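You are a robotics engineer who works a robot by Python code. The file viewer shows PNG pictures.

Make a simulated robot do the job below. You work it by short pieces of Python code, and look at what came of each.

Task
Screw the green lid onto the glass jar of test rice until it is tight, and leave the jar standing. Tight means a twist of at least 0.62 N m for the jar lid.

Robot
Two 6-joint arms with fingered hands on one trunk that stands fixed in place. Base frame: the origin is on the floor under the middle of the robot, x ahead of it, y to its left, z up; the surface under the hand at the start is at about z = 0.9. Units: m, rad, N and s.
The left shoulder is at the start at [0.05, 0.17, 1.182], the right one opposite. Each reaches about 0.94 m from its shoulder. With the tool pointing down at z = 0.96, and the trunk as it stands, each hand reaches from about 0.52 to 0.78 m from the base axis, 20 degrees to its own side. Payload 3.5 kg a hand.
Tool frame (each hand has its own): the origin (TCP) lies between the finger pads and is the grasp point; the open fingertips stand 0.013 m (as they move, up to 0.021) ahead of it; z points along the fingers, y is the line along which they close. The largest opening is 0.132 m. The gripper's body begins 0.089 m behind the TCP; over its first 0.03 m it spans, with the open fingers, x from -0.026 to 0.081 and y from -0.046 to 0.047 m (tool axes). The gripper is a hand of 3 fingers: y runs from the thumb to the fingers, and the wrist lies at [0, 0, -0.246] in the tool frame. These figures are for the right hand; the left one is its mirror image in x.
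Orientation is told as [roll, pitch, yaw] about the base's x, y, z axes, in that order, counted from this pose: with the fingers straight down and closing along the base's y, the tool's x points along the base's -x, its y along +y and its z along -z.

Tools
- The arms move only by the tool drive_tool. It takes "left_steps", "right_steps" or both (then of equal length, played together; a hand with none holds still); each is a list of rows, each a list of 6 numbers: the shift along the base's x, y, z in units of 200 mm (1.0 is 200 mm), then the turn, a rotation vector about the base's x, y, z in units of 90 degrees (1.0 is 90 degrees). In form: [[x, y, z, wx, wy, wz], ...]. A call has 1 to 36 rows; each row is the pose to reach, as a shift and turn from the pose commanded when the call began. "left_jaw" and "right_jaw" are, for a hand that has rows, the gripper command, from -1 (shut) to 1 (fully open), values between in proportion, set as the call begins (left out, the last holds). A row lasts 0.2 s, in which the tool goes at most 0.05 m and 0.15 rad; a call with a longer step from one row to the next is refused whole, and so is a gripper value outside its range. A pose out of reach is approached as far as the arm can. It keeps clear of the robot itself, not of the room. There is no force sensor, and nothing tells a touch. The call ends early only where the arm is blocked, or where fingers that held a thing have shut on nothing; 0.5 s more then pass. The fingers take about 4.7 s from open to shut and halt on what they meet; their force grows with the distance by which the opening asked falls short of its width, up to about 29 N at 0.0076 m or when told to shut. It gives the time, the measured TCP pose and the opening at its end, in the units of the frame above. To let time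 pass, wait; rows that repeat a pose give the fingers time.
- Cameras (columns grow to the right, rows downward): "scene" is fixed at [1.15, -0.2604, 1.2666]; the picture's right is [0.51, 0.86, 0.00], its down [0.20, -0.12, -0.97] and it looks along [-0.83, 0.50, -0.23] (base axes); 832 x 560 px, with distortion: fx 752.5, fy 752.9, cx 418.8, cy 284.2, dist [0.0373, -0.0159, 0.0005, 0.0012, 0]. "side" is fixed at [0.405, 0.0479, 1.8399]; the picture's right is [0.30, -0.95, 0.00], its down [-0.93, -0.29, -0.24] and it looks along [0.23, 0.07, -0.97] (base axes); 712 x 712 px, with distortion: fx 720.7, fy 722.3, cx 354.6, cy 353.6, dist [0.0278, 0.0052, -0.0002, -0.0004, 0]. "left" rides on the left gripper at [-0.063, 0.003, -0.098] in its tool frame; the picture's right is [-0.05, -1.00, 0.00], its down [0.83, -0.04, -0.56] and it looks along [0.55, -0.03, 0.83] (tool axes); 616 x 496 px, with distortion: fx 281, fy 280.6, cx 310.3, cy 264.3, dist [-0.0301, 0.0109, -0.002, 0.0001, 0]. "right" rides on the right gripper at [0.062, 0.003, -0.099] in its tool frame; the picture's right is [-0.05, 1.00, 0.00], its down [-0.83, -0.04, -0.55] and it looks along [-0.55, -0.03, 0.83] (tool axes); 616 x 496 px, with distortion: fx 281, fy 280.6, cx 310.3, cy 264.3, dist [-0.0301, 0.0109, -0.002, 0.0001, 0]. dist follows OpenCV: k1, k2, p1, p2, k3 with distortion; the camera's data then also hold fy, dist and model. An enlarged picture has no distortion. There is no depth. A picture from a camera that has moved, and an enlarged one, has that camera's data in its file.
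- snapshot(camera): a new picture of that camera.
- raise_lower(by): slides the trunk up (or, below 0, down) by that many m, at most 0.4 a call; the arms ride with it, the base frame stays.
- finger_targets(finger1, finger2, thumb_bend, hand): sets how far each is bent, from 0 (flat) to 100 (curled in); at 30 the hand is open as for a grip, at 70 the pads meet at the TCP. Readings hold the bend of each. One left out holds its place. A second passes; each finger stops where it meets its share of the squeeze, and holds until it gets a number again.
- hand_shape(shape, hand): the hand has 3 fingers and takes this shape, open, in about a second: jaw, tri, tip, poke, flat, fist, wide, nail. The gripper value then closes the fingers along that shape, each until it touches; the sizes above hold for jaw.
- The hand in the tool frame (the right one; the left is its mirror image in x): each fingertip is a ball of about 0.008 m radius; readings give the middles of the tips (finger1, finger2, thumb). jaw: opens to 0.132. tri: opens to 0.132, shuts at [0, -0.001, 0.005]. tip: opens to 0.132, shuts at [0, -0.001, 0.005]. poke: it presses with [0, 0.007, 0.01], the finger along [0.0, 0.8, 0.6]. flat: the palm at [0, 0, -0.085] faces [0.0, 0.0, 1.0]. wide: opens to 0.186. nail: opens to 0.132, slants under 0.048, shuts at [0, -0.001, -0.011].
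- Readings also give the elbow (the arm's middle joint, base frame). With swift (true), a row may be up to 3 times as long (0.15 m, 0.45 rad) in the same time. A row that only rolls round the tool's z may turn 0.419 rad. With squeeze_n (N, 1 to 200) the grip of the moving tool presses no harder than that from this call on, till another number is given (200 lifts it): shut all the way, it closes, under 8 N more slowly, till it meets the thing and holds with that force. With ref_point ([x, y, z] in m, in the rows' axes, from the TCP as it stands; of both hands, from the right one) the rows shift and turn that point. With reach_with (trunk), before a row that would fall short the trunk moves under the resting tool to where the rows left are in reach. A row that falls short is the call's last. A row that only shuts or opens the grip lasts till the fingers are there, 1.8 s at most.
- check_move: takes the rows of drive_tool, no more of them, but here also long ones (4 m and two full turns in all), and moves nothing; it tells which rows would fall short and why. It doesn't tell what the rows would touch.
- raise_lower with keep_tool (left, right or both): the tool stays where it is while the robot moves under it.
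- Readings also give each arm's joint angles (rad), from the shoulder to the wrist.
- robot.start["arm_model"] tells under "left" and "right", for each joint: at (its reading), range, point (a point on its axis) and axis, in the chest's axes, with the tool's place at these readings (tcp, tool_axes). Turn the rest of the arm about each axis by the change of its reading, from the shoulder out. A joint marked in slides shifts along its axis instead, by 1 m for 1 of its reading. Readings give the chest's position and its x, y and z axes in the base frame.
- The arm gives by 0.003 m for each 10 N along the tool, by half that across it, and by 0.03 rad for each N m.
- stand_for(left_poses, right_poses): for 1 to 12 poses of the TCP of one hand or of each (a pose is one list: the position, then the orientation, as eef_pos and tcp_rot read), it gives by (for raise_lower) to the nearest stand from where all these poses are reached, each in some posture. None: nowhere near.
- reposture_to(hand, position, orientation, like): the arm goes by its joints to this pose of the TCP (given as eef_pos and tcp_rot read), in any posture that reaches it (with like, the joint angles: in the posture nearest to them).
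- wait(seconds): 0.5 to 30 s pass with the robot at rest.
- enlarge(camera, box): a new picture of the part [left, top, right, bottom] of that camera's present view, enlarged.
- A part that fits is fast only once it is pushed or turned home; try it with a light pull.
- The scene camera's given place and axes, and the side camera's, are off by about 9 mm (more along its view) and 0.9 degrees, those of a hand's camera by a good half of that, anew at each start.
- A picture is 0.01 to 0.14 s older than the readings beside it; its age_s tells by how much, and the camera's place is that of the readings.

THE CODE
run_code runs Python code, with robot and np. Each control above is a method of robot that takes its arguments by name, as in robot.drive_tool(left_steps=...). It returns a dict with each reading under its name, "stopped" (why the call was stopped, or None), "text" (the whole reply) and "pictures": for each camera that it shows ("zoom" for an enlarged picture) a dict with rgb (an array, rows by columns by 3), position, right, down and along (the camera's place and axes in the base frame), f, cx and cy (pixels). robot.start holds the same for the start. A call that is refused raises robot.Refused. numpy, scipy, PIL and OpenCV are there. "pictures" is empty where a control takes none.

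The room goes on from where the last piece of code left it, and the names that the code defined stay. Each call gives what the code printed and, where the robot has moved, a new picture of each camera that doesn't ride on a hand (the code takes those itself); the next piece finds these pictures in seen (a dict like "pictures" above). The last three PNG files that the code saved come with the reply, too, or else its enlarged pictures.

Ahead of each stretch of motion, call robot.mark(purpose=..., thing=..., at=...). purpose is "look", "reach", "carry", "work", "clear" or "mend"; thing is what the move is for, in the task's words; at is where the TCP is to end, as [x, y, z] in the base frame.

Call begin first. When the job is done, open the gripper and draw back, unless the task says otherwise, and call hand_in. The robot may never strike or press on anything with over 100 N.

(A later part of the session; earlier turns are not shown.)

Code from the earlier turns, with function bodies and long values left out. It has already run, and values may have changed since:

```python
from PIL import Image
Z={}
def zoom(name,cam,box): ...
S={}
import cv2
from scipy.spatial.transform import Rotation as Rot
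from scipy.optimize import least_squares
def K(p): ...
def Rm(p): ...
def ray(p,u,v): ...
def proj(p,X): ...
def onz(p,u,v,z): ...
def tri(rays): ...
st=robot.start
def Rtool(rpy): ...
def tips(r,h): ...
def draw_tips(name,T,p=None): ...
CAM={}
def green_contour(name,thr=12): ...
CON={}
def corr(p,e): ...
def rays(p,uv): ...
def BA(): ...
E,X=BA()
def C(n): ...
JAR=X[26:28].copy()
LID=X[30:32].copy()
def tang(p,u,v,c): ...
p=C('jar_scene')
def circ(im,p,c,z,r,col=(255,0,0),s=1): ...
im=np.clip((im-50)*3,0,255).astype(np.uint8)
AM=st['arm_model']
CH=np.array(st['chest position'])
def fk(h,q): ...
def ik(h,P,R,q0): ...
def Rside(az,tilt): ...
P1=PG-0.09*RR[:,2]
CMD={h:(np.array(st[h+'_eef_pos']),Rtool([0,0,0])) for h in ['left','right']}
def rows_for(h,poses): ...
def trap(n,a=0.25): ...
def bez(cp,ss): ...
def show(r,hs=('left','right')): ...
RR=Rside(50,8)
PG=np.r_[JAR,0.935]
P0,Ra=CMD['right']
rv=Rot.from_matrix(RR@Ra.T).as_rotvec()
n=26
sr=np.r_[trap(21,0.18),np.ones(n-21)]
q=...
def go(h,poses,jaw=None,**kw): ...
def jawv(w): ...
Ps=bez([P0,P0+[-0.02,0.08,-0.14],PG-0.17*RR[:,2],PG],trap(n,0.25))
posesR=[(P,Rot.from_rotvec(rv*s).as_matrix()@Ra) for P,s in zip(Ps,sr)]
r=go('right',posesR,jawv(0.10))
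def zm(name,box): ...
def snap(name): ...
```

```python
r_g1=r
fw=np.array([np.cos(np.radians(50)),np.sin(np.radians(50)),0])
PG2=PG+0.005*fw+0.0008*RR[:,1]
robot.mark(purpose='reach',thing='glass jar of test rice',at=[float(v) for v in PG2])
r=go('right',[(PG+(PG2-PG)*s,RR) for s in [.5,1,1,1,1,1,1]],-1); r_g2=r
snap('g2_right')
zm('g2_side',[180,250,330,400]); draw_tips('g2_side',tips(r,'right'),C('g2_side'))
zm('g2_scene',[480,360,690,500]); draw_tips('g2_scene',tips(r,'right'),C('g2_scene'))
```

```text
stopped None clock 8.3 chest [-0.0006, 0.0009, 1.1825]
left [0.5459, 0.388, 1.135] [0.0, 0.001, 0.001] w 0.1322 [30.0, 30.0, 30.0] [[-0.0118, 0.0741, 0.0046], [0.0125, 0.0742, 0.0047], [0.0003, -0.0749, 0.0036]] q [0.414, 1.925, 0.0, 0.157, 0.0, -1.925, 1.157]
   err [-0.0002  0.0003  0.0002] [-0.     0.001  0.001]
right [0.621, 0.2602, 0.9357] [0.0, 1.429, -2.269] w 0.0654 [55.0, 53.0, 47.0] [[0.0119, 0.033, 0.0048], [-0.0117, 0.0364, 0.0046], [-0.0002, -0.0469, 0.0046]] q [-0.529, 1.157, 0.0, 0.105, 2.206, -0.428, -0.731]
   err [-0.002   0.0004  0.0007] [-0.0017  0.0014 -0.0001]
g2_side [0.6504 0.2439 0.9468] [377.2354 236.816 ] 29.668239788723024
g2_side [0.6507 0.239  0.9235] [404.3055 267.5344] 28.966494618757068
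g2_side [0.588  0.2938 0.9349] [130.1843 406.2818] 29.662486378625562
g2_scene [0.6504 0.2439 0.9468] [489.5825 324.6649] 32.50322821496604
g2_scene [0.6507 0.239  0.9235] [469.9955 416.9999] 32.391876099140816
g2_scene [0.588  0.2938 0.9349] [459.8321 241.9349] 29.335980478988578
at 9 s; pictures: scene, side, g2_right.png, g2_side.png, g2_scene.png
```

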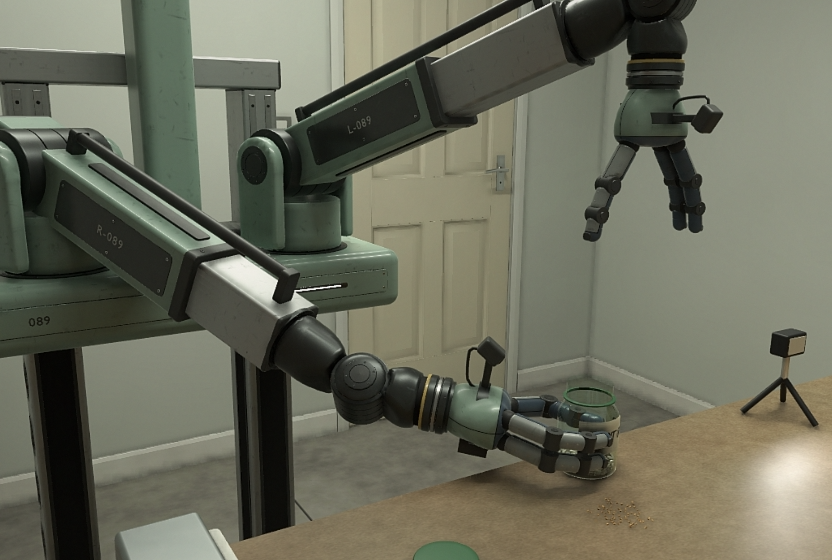

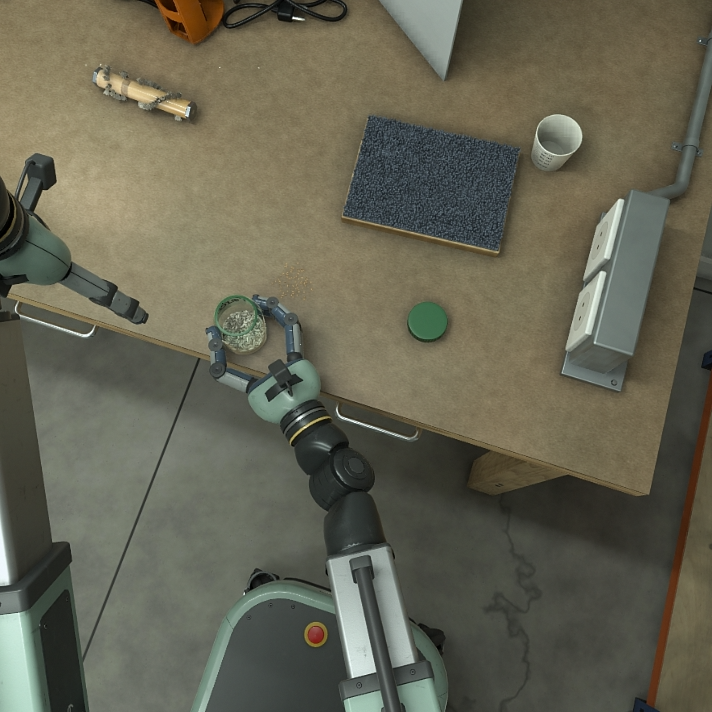

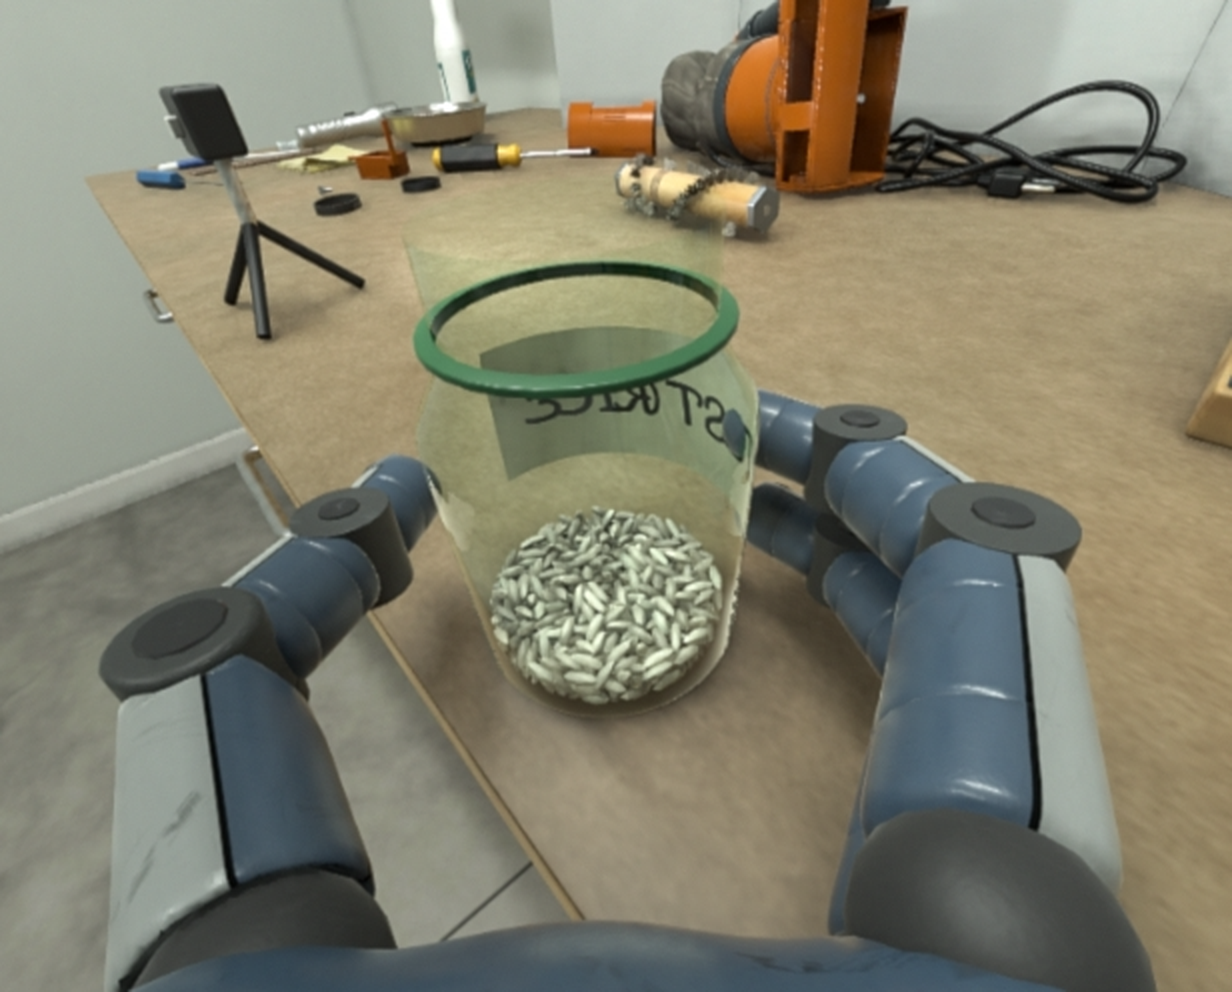

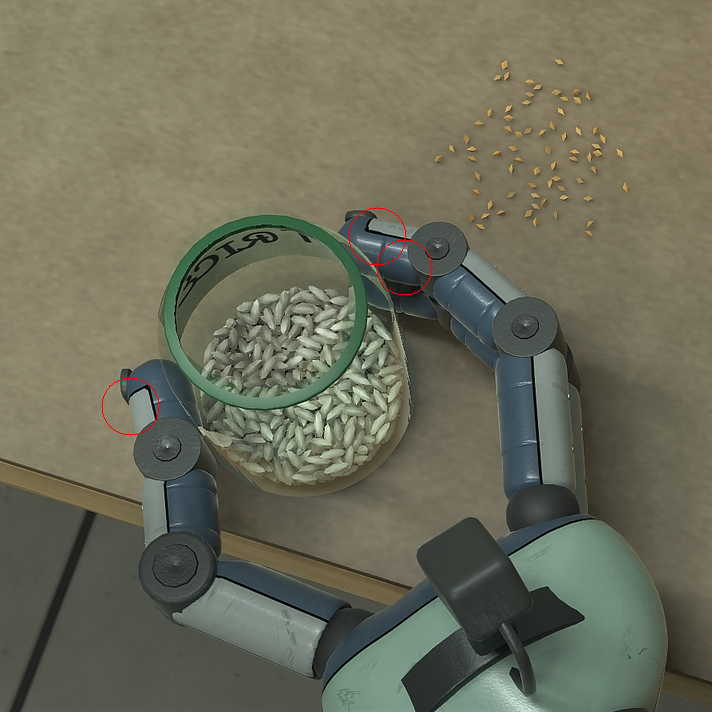

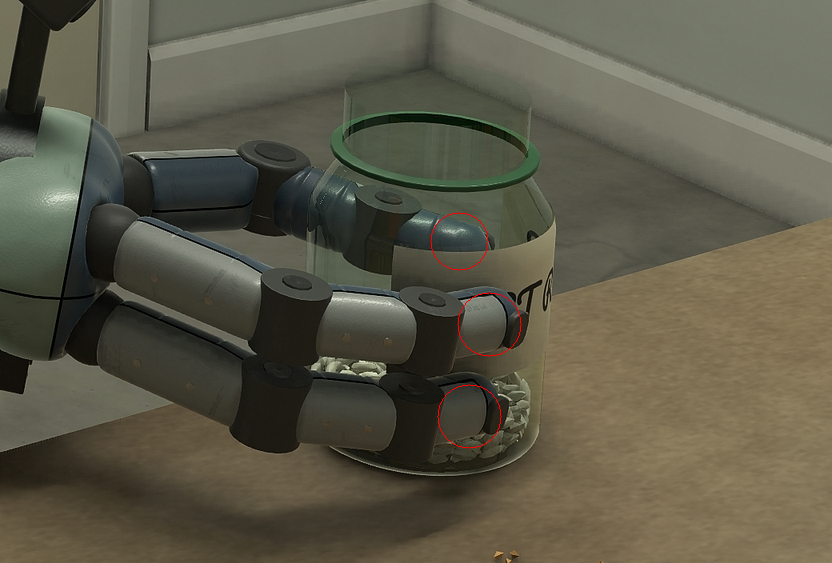

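```python
r=robot.snapshot(camera='side'); print(r['text'])
zm('g2z_right',[190,90,390,250]); zm('g2z_scene',[545,372,635,432]); zm('g2z_side',[200,280,280,360])
for n,t in [('g2z_right',20),('g2z_scene',20),('g2z_side',24),('g1_right',20),('g2_right',20)]: CON[n]=green_contour(n,t)
def fit_circle(names,x0,rad=None,tilt=True):
    def f(x):
        nrm=np.array([x[4],x[5],1.]); nrm/=np.linalg.norm(nrm); res=[]
        for n in names:
            uv=CON[n][::max(1,len(CON[n])//40)]; o,rr=rays(C(n),uv)
            Q=o+rr*(((x[:3]-o)@nrm)/(rr@nrm))[:,None]
            res+=list(np.linalg.norm(Q-x[:3],axis=1)-x[3])
        if rad: res.append((x[3]-rad)*30)
        if not tilt: res+=[x[4]*10,x[5]*10]
        return np.array(res)
    s=least_squares(f,np.r_[x0,0,0],loss='soft_l1',f_scale=0.0004,x_scale=0.01); return s.x,np.std(s.fun)
x0=[.615,.258,.978,.0263]
print('before',fit_circle(['jar_scene','jar_side'],x0), fit_circle(['g1_right'],x0,.0263))
print('now',fit_circle(['g2z_scene','g2z_side'],x0),fit_circle(['g2_right'],x0,.0263),fit_circle(['g2z_right'],x0,.0263))
```

```text
taken
before (array([0.6192, 0.2566, 0.9778, 0.0263, 0.0013, 0.0024]), np.float64(0.00021513704197081637)) (array([ 0.5848,  0.1737,  1.0213,  0.0263, -0.34  ,  0.4191]), np.float64(8.050382702265277e-15))
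now (array([ 0.6138,  0.2576,  0.9778,  0.0263,  0.0026, -0.0015]), np.float64(0.0001529736258081247)) (array([0.5623, 0.2061, 1.0112, 0.0263, 0.0039, 0.0167]), np.float64(1.4918045562176536e-16)) (array([ 0.5724,  0.1986,  1.0281,  0.0263, -0.2688, -0.7606]), np.float64(4.737258225188916e-16))
at 9 s; pictures: g2z_right.png, g2z_scene.png, g2z_side.png
```

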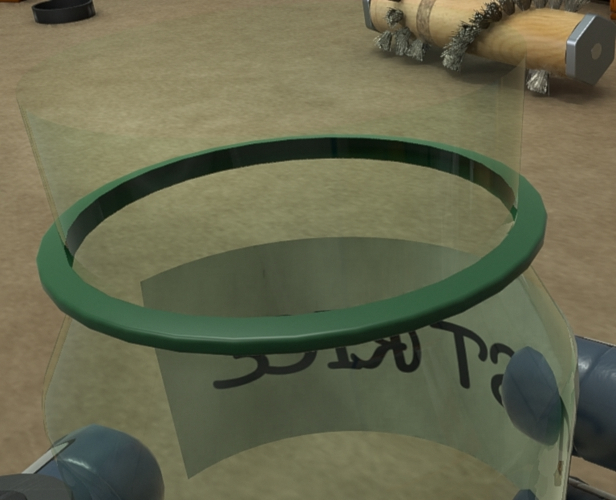

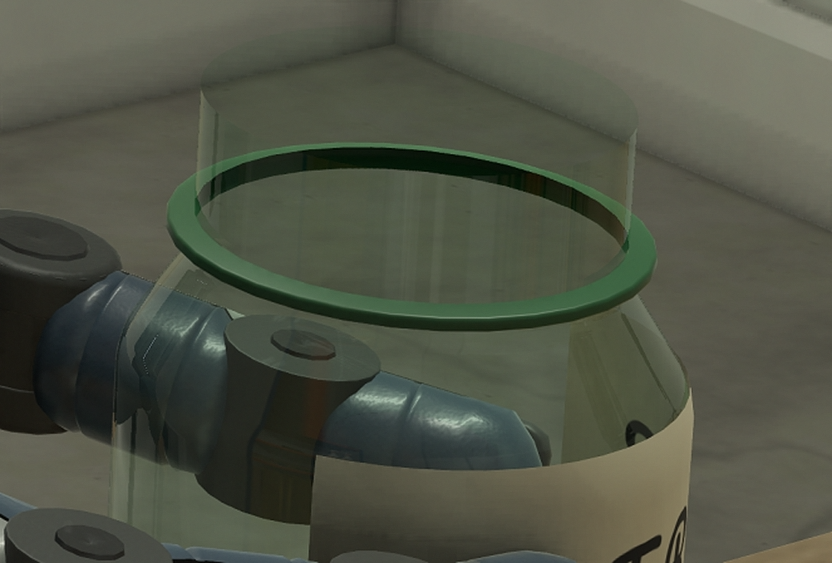

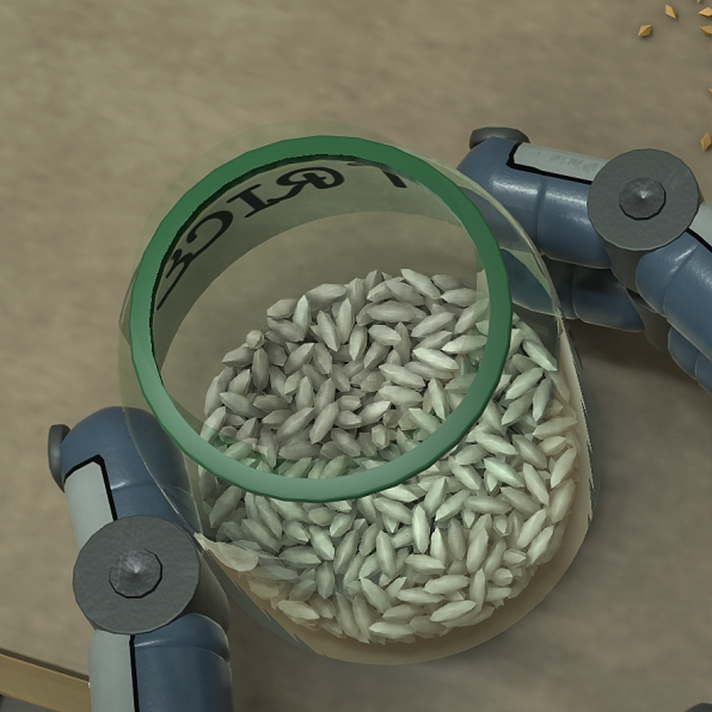

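```python
r=robot.check_move(right_steps=[[0,0,0,0,0,0]]); print(r['text'], r.keys())
p=C('g2z_side')
f1=onz(p,510,190,0.9468); th=onz(p,121,468,0.935); JAR=np.array([0.6138,0.2576])
print(f1,th)
for t in (f1,th):
    d=t[:2]-JAR; print(np.linalg.norm(d),np.degrees(np.arctan2(d[1],d[0])), (t-PG2)@RR)
print('jar in tool',(np.r_[JAR,0.935]-PG2)@RR)
print(Z['g2_right']['position'],Z['g1_right']['position'], np.array(r_g2['right_eef_pos'])+Rtool(r_g2['right_tcp_rot'])@[0.062,0.003,-0.099],np.array(r_g1['right_eef_pos'])+Rtool(r_g1['right_tcp_rot'])@[0.062,0.003,-0.099])
print(S['right']['position'],np.array(st['right_eef_pos'])+Rtool(st['right_tcp_rot'])@[0.062,0.003,-0.099])
print(S['left']['position'],np.array(st['left_eef_pos'])+Rtool(st['left_tcp_rot'])@[-0.063,0.003,-0.098])
```

```text
every row is in reach
right fingertips at the last pose, as now bent (base frame): [[0.648, 0.246, 0.947], [0.646, 0.242, 0.924], [0.595, 0.287, 0.936]] dict_keys(['stopped', 'text', 'every row is in reach', 'right fingertips at the last pose, as now bent (base frame)', 'pictures'])
[0.6477 0.246  0.9468] [0.5941 0.2877 0.935 ]
0.03583261525778799 -18.947661057382863 [0.0124 0.0278 0.0036]
0.03599977746846158 123.16264484939654 [ 0.0004 -0.0401  0.0028]
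jar in tool [-0.0011 -0.0057 -0.0075]
[0.5664 0.1873 1.0121] [0.5635 0.185  1.0119] [0.5659 0.1899 1.0111] [0.562  0.1859 1.0111]
[ 0.5872 -0.124   1.3188] [ 0.5889 -0.1244  1.3167]
[0.609  0.3911 1.2343] [0.6092 0.3908 1.2327]
at 9 s; pictures: scene, side
```

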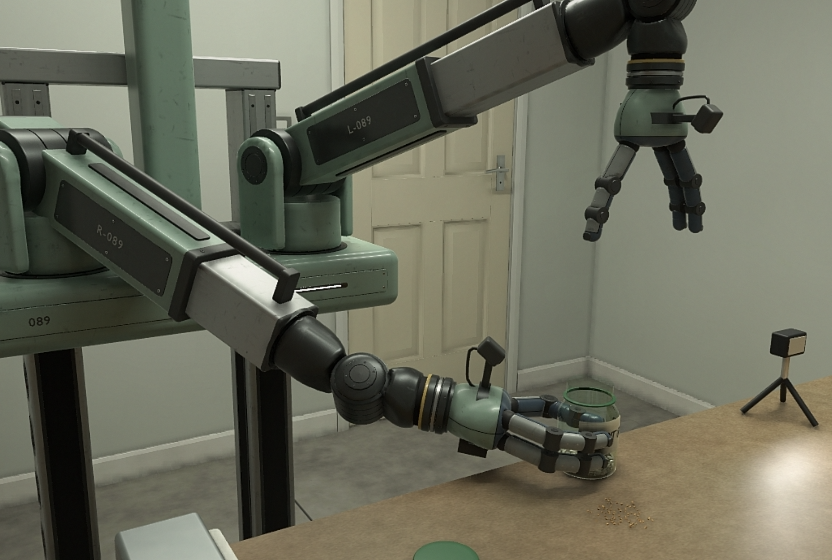

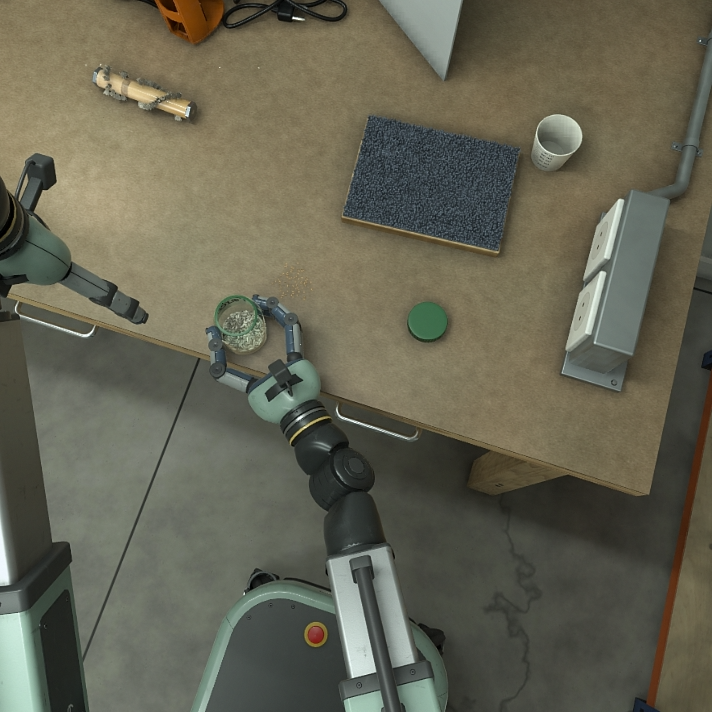

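```python
P0,Ra=CMD['left']; PL=np.r_[LID,0.9165]; YAW=1.1
n=22
Ps=bez([P0,P0+[0.10,-0.20,0.0],PL+[0,0,0.22],PL],trap(n,0.33))
sr=np.r_[trap(17,0.25),np.ones(n-17)]
posesL=[(P,Rtool([0,0,YAW*s])) for P,s in zip(Ps,sr)]
for P,R in posesL: print(P, round(np.linalg.norm(P[:2]-JAR),3), round(np.linalg.norm(P-[0.565,0.187,1.02]),3))
c=robot.check_move(left_steps=rows_for('left',posesL)); print(c['text'])
if 'every row is in reach' in c['text']:
    robot.mark(purpose='reach',thing='green lid',at=[float(v) for v in PL])
    r=go('left',posesL,jawv(0.068)); r_l1=r
    snap('l1_left')
    zm('l1_scene',[360,440,540,560]); draw_tips('l1_scene',tips(r,'left'),C('l1_scene'))
```

```text
[0.5479 0.384  1.1348] 0.143 0.229
[0.5518 0.3762 1.1348] 0.134 0.222
[0.5578 0.3642 1.1348] 0.12 0.211
[0.5656 0.348  1.1348] 0.102 0.198
[0.5755 0.3276 1.1346] 0.08 0.182
[0.5871 0.3029 1.1342] 0.053 0.164
[0.6004 0.274  1.1332] 0.021 0.147
[0.6142 0.2434 1.1313] 0.014 0.134
[0.6277 0.2128 1.128 ] 0.047 0.128
[0.6408 0.1823 1.1228] 0.08 0.128
[0.6534 0.1522 1.1149] 0.113 0.134
[0.6653 0.123  1.1031] 0.144 0.145
[0.676  0.096  1.0864] 0.173 0.158
[0.6851 0.0726 1.0642] 0.198 0.172
[0.6919 0.0544 1.0368] 0.218 0.184
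[0.6962 0.0426 1.0078] 0.23 0.196
[0.6986 0.036  0.9818] 0.237 0.205
[0.6998 0.0327 0.9597] 0.241 0.214
[0.7003 0.0311 0.942 ] 0.242 0.221
[0.7005 0.0306 0.9289] 0.243 0.226
[0.7006 0.0304 0.9204] 0.243 0.23
[0.7006 0.0304 0.9165] 0.243 0.232
every row is in reach
left fingertips at the last pose, as now bent (base frame): [[0.64, 0.075, 0.913], [0.629, 0.053, 0.913], [0.767, -0.004, 0.914]]
stopped None clock 13.8 chest [-0.0004, 0.0004, 1.1825]
left [0.7012, 0.0295, 0.9189] [-0.004, 0.001, 1.098] w 0.0675 [50.0, 50.0, 49.0] [[-0.0124, 0.0413, 0.0046], [0.0119, 0.0406, 0.005], [0.0002, -0.0429, 0.0032]] q [-0.211, 1.546, 0.0, 0.246, 0.002, -1.545, 2.88]
   err [ 0.0006 -0.0009  0.0024] [-0.0027 -0.0031 -0.002 ]
right [0.6209, 0.26, 0.9357] [0.0, 1.429, -2.269] w 0.0504 [58.0, 57.0, 52.0] [[0.0127, 0.0273, 0.0053], [-0.012, 0.0289, 0.0053], [0.0, -0.038, 0.0039]] q [-0.529, 1.157, 0.0, 0.105, 2.208, -0.426, -0.733]
   err [-0.0021  0.0002  0.0007] [-0.0017  0.0014 -0.0001]
l1_scene [0.6701 0.0593 0.9141] [440.9596 425.998 ] 43.705863288275594
l1_scene [0.6597 0.0374 0.9137] [308.7481 433.2486] 43.8436438176123
l1_scene [0.7393 0.0098 0.9159] [417.8425 704.8713] 50.23828435640161
at 14 s; pictures: scene, side, l1_left.png, l1_scene.png
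```

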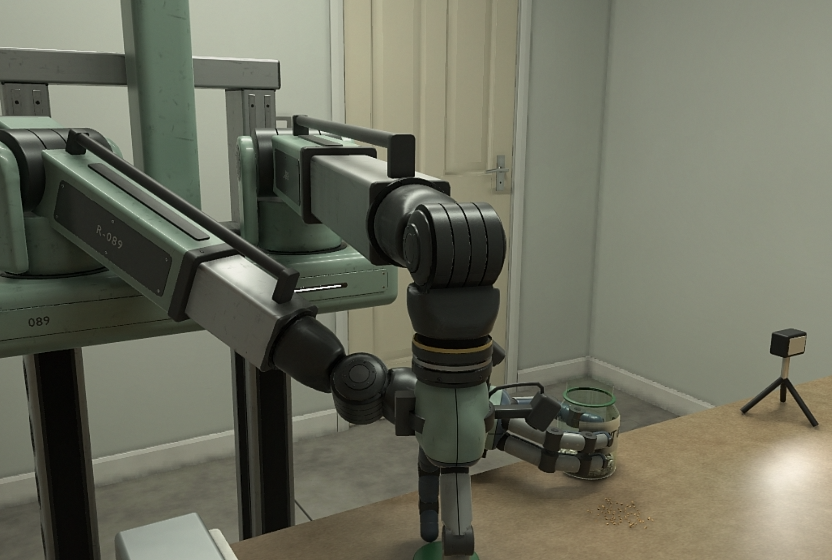

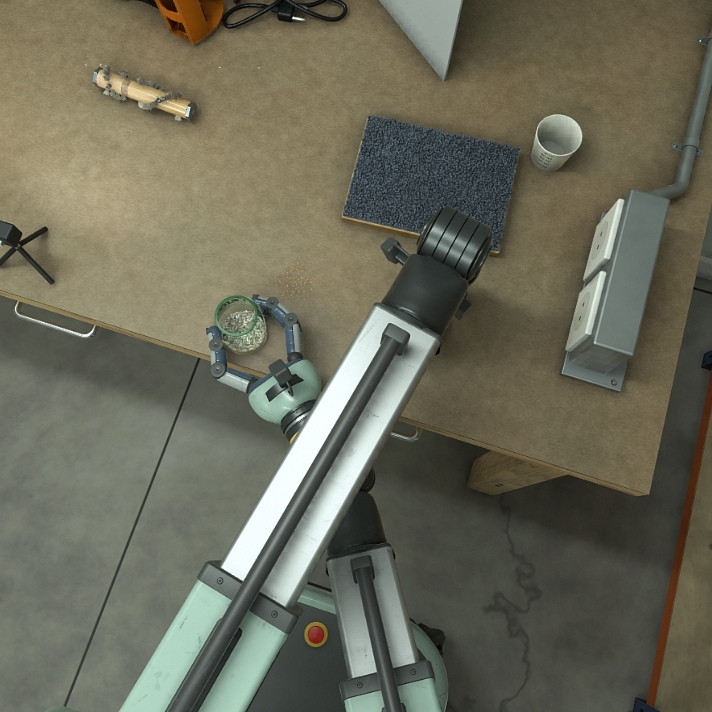

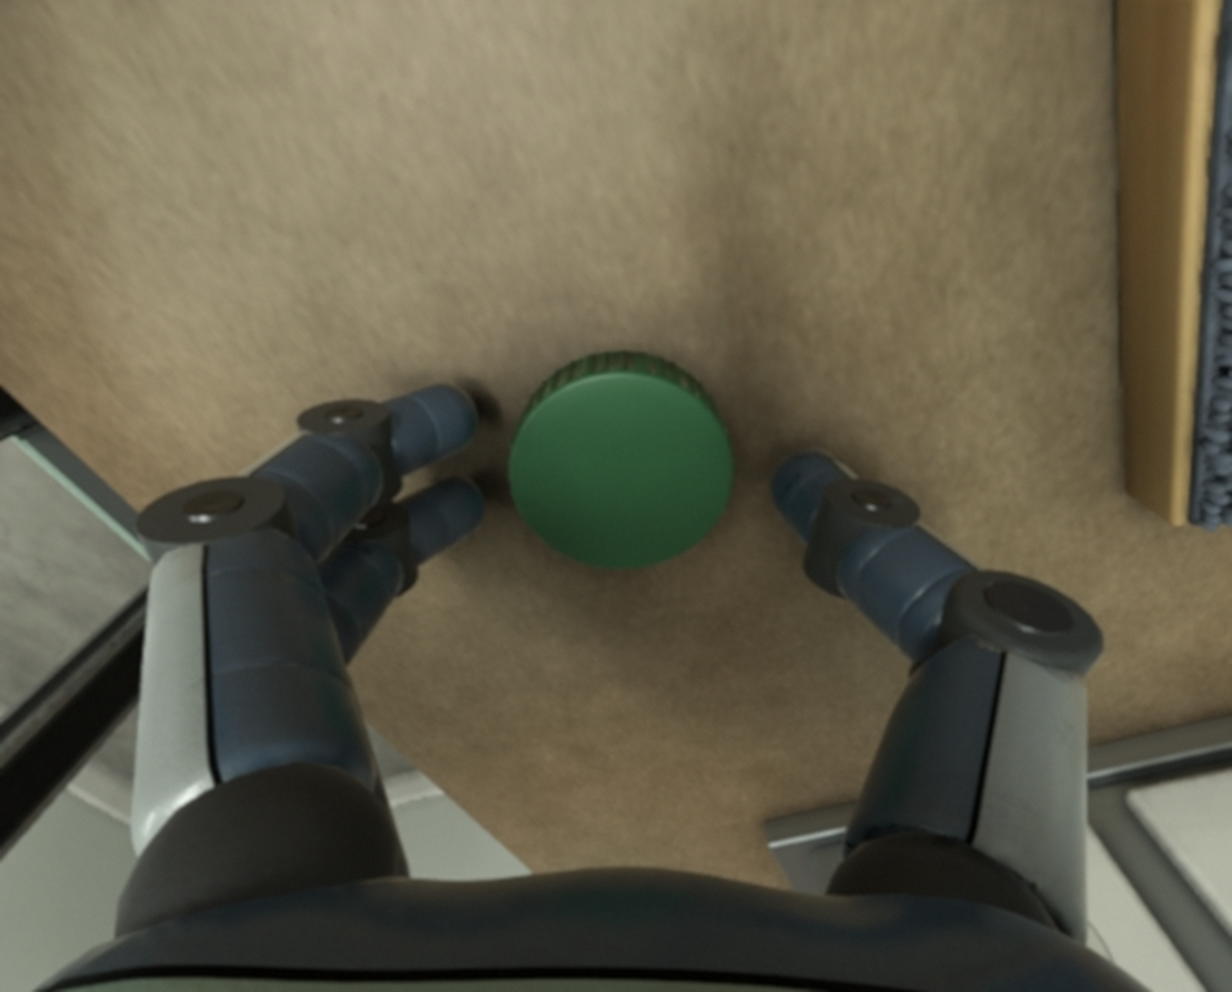

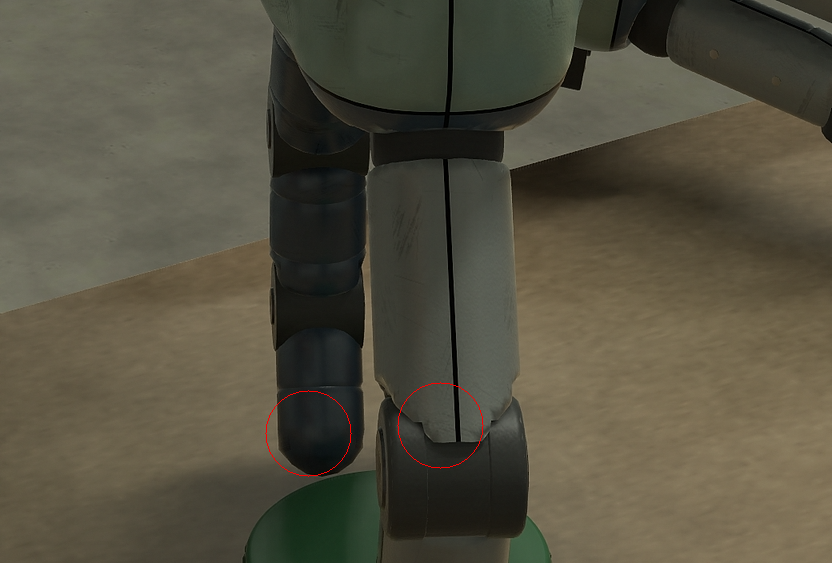

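```python
print(robot.check_move(left_steps=[[0]*6],right_steps=[[0]*6])['text'])
zm('l1z_side',[200,280,280,360]); CON['l1z_side']=green_contour('l1z_side',24)
def fit_flat(n,z,pts=None):
    uv=CON[n] if pts is None else pts; o,rr=rays(C(n),uv); Q=(o+rr*((z-o[2])/rr[:,2])[:,None])[:,:2]
    s=least_squares(lambda x:np.linalg.norm(Q-x[:2],axis=1)-x[2],np.r_[Q.mean(0),.026],loss='soft_l1',f_scale=3e-4,x_scale=.01); return s.x,round(np.std(s.fun),5)
print('jar',fit_flat('g2z_side',.9778),fit_flat('l1z_side',.9778))
zm('l1z_left',[190,140,440,340]); CON['l1z_left']=green_contour('l1z_left',15)
c=CON['l1z_left']; c=c[c[:,1]>200]
for z in [.911,.9142,.917]: print(z,fit_flat('l1z_left',z,c))
print(Z['l1z_left']['position'],np.array(r_l1['left_eef_pos'])+Rtool(r_l1['left_tcp_rot'])@[-0.063,0.003,-0.098])
draw_tips('l1z_left',tips(r_l1,'left'),C('l1z_left'))
Image.open('l1z_left.png').resize((1232,1000),Image.LANCZOS).save('l1z_left.png')
```

```text
every row is in reach
left fingertips at the last pose, as now bent (base frame): [[0.669, 0.06, 0.913], [0.658, 0.038, 0.913], [0.739, 0.011, 0.914]]
right fingertips at the last pose, as now bent (base frame): [[0.647, 0.247, 0.947], [0.646, 0.244, 0.924], [0.595, 0.287, 0.936]]
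jar (array([0.6138, 0.2577, 0.0263]), np.float64(6e-05)) (array([0.6139, 0.2574, 0.0263]), np.float64(6e-05))
0.911 (array([0.6996, 0.0297, 0.0264]), np.float64(0.0001))
0.9142 (array([0.7003, 0.0313, 0.0257]), np.float64(9e-05))
0.917 (array([0.7009, 0.0327, 0.025 ]), np.float64(9e-05))
[0.7265 0.0887 1.0165] [0.7269 0.0872 1.0168]
l1z_left [0.6701 0.0593 0.9141] [ 78.5458 182.3545] 44.87423035109021
l1z_left [0.6597 0.0374 0.9137] [ 97.0944 295.7036] 40.29428313189124
l1z_left [0.7393 0.0098 0.9159] [530.0691 272.366 ] 42.0430368618255
at 14 s; pictures: scene, side, l1z_side.png, l1z_left.png
```

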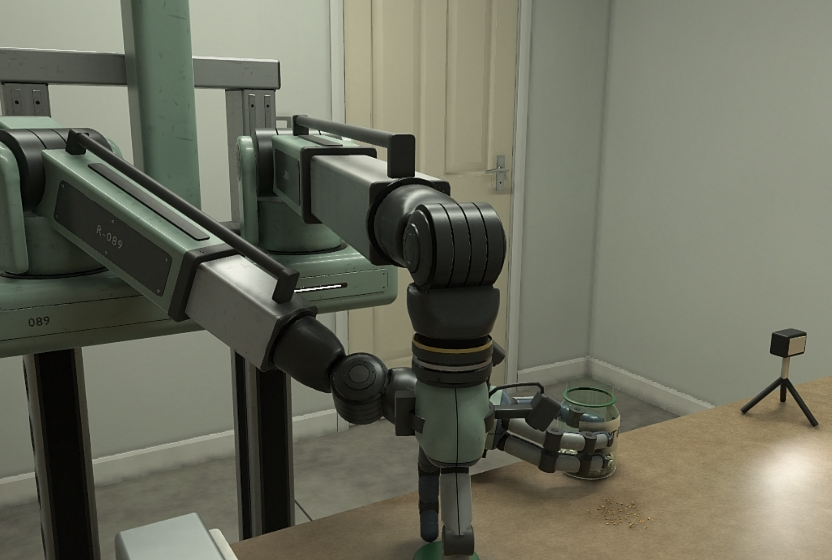

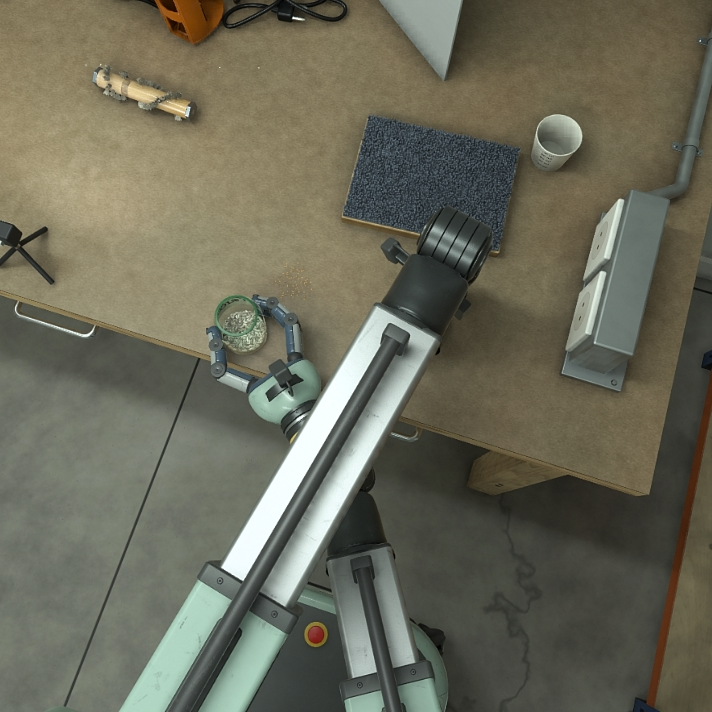

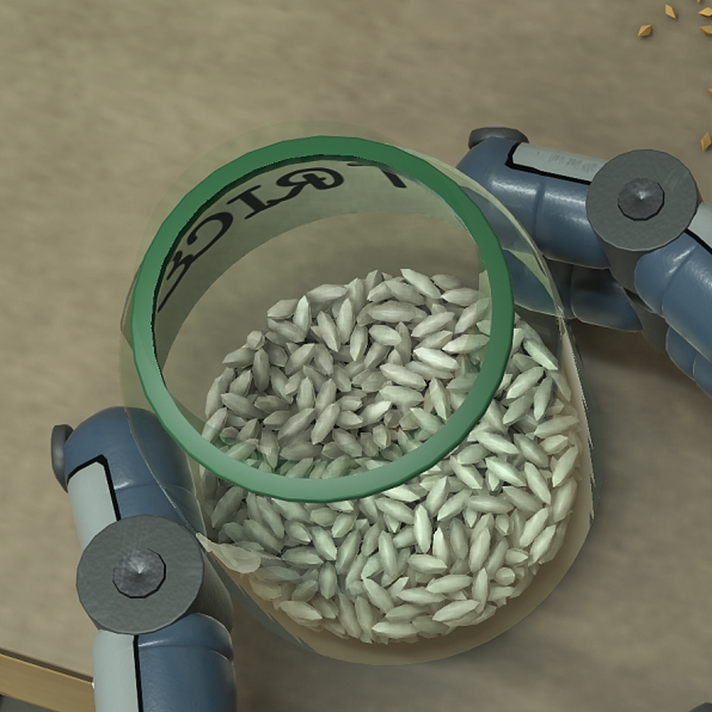

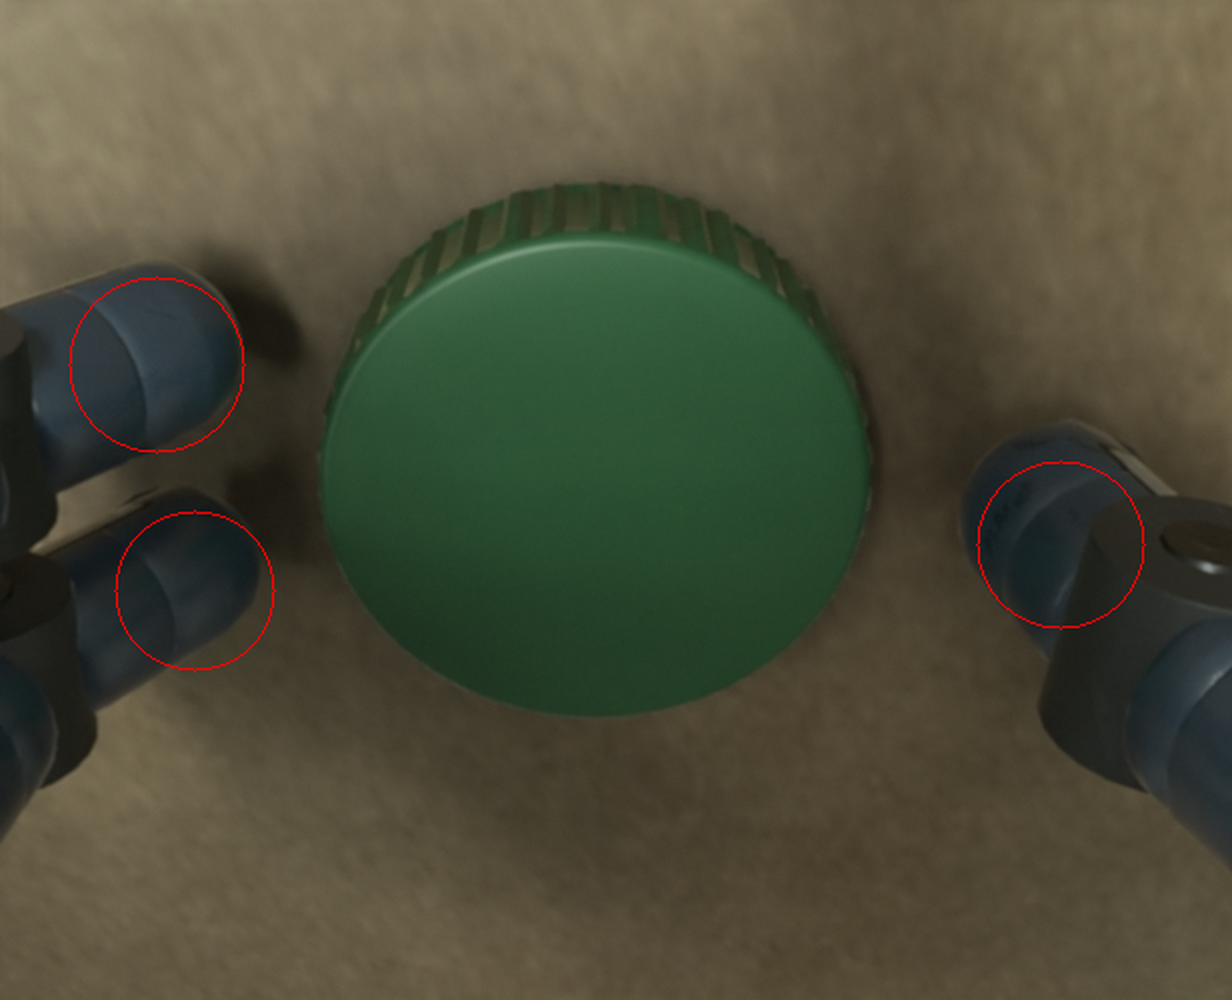

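```python
RL=CMD['left'][1]; PL2=PL+[0,0,-0.0042]
robot.mark(purpose='reach',thing='green lid',at=[float(v) for v in PL2])
r=go('left',[(PL2,RL)])
r=go('left',[(PL2,RL)],-1); r_l2=r
zm('l2z_left',[190,140,440,340]);Image.open('l2z_left.png').resize((1232,1000),Image.LANCZOS).save('l2z_left.png')
zm('l2_scene',[360,440,540,560])
print(robot.check_move(left_steps=[[0]*6],right_steps=[[0]*6])['text'])
```

```text
stopped None clock 14.3 chest [-0.0005, 0.0004, 1.1825]
left [0.7015, 0.0311, 0.915] [-0.002, 0.001, 1.098] w 0.0675 [50.0, 50.0, 49.0] [[-0.0124, 0.0413, 0.0046], [0.0119, 0.0406, 0.005], [0.0002, -0.0429, 0.0032]] q [-0.209, 1.539, 0.0, 0.246, 0.002, -1.538, 2.88]
   err [0.0009 0.0007 0.0027] [-0.0018 -0.0013 -0.002 ]
right [0.621, 0.26, 0.9357] [0.002, 1.429, -2.267] w 0.0502 [58.0, 57.0, 52.0] [[0.0127, 0.0273, 0.0053], [-0.012, 0.0289, 0.0053], [0.0, -0.038, 0.0039]] q [-0.529, 1.157, 0.0, 0.105, 2.206, -0.426, -0.733]
   err [-0.002   0.0002  0.0007] [-0.0018  0.0012 -0.0001]
stopped None clock 16.1 chest [-0.0006, 0.0005, 1.1825]
left [0.7013, 0.0314, 0.9146] [0.0, 0.002, 1.096] w 0.0449 [56.0, 55.0, 58.0] [[-0.0112, 0.0312, 0.0048], [0.012, 0.0328, 0.0043], [-0.0002, -0.0276, 0.0024]] q [-0.209, 1.539, 0.0, 0.246, 0.002, -1.539, 2.88]
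   err [0.0007 0.001  0.0023] [-0.0018  0.0009 -0.004 ]
right [0.6208, 0.26, 0.9357] [0.006, 1.429, -2.264] w 0.0502 [58.0, 57.0, 52.0] [[0.0127, 0.0273, 0.0053], [-0.012, 0.0289, 0.0053], [0.0, -0.038, 0.0039]] q [-0.529, 1.157, 0.0, 0.105, 2.206, -0.428, -0.733]
   err [-0.0022  0.0002  0.0007] [-0.0022  0.0007 -0.001 ]
every row is in reach
left fingertips at the last pose, as now bent (base frame): [[0.678, 0.055, 0.909], [0.666, 0.035, 0.909], [0.725, 0.018, 0.911]]
right fingertips at the last pose, as now bent (base frame): [[0.647, 0.247, 0.947], [0.646, 0.244, 0.924], [0.595, 0.287, 0.936]]
at 16 s; pictures: scene, side, l2z_left.png, l2_scene.png
```

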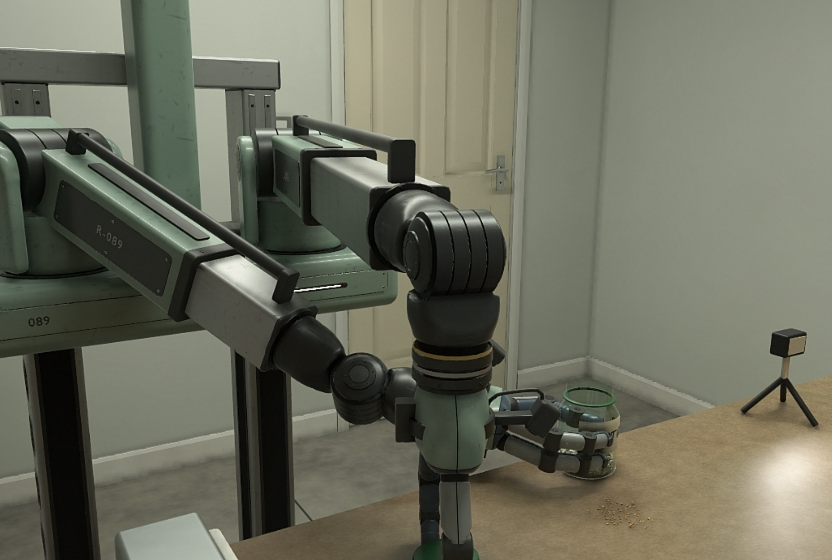

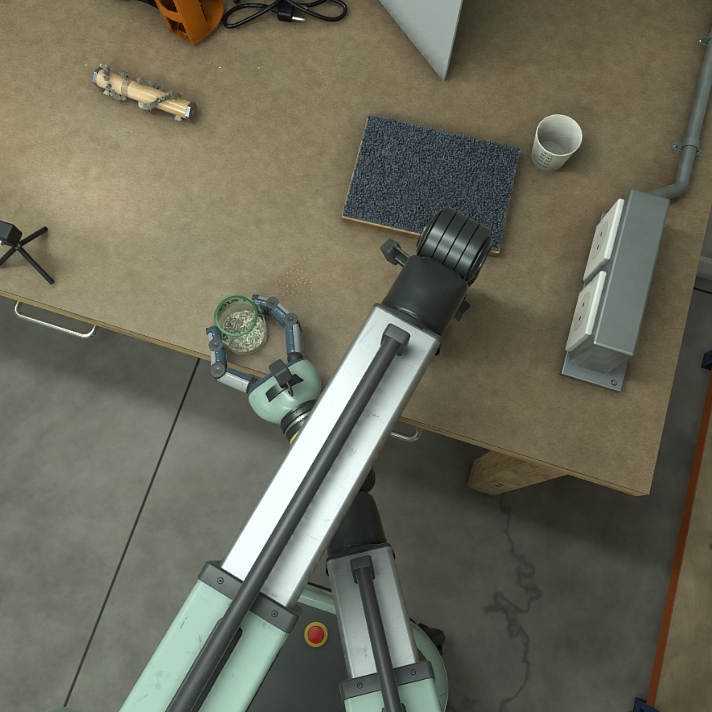

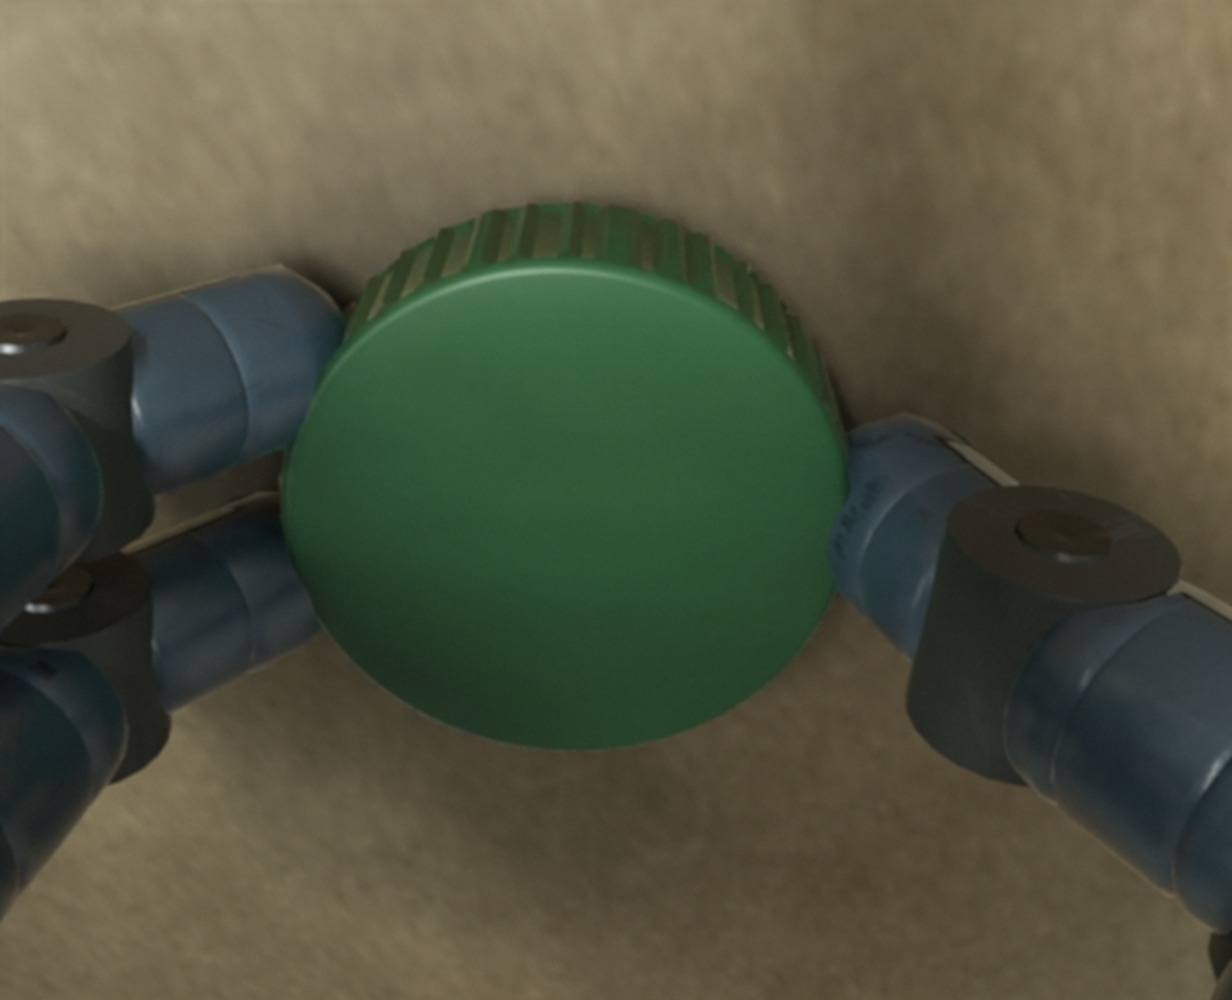

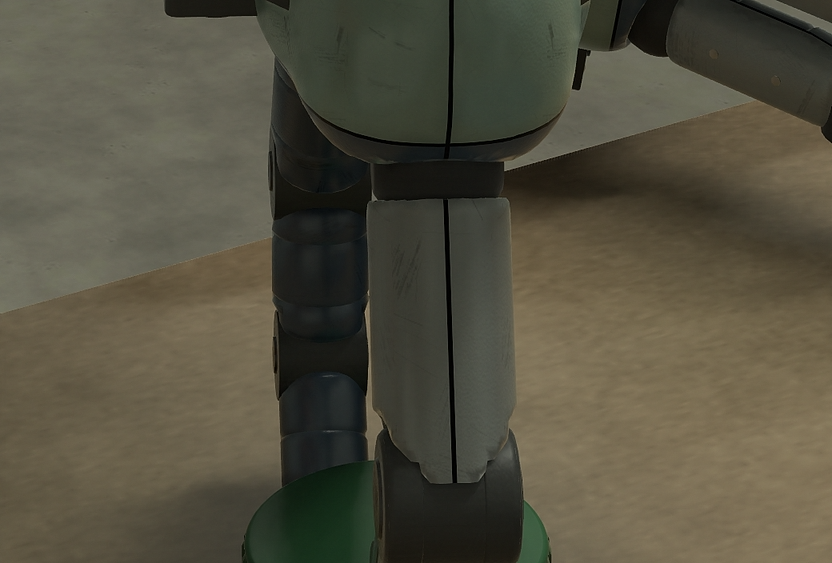

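```python
JAR=np.array([0.6139,0.2574])
for u in [(418,548),(470,518)]:
    Q=onz(C('g2_side'),*u,1.028); print('right cam corner',Q,np.linalg.norm(Q[:2]-JAR))
OFF=np.array([0,0.0036,0])
YAW2=1.5; R2=Rtool([0,0,YAW2])
PA=np.r_[JAR,1.015]-R2@OFF-[0,0.001,0]
P0,_=CMD['left']; n=16
Ps=bez([P0,P0+[0,0,0.13],PA+[0.07,-0.04,0.045],PA+[0,0,0.045],PA],trap(n,0.35))
sr=trap(n,0.3)
poses=[(P,Rtool([0,0,YAW+(YAW2-YAW)*s])) for P,s in zip(Ps,sr)]
q=r['left_joint angles']
for P,R in poses:
    q=ik('left',P,R,q); print(P,round(np.linalg.norm(P[:2]-JAR),3),round(q[6],3))
c=robot.check_move(left_steps=rows_for('left',poses)); print(c['text'])
if 'every row is in reach' in c['text']:
    robot.mark(purpose='carry',thing='green lid',at=[float(v) for v in PA])
    r=go('left',poses); r_l3=r
    snap('l3_right'); zm('l3z_scene',[535,345,645,420]); zm('l3z_left',[190,140,440,340])
```

```text
right cam corner [0.5573 0.1904 1.028 ] 0.08775013282537589
right cam corner [0.5681 0.181  1.028 ] 0.08912547716950579
[0.7006 0.0305 0.9166] 0.243 2.888
[0.7005 0.0312 0.9263] 0.242 2.899
[0.7003 0.0341 0.941 ] 0.239 2.915
[0.6995 0.0413 0.9601] 0.232 2.931
[0.6978 0.0554 0.9817] 0.219 2.944
[0.6944 0.0767 1.0023] 0.198 2.947
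[0.6895 0.1015 1.0186] 0.173 2.944
[0.6831 0.1282 1.031 ] 0.147 2.938
[0.6749 0.1557 1.04  ] 0.119 2.929
[0.6647 0.1835 1.0458] 0.09 2.919
[0.6522 0.2105 1.0479] 0.061 2.908
[0.6392 0.2324 1.0455] 0.036 2.903
[0.6276 0.2472 1.0385] 0.017 2.902
[0.6201 0.2543 1.028 ] 0.007 2.907
[0.6177 0.256  1.0191] 0.004 2.916
[0.6175 0.2561 1.015 ] 0.004 2.921
every row is in reach
left fingertips at the last pose, as now bent (base frame): [[0.587, 0.27, 1.011], [0.584, 0.247, 1.011], [0.645, 0.254, 1.013]]
stopped None clock 20.6 chest [-0.0005, 0.0007, 1.1825]
left [0.6182, 0.2555, 1.0159] [0.0, 0.001, 1.497] w 0.0447 [56.0, 55.0, 57.0] [[-0.0112, 0.0312, 0.0048], [0.0121, 0.032, 0.0054], [-0.0002, -0.0276, 0.0024]] q [0.148, 1.712, 0.0, 0.161, -0.002, -1.712, 2.92]
   err [ 0.0007 -0.0006  0.0009] [-0.001   0.0001 -0.003 ]
right [0.6209, 0.2601, 0.9357] [0.007, 1.43, -2.262] w 0.0502 [58.0, 57.0, 52.0] [[0.0127, 0.0273, 0.0053], [-0.012, 0.0289, 0.0053], [0.0, -0.038, 0.0039]] q [-0.529, 1.157, 0.0, 0.105, 2.208, -0.428, -0.733]
   err [-0.0021  0.0003  0.0007] [-0.0015 -0.     -0.    ]
at 21 s; pictures: scene, side, l3_right.png, l3z_scene.png, l3z_left.png
```

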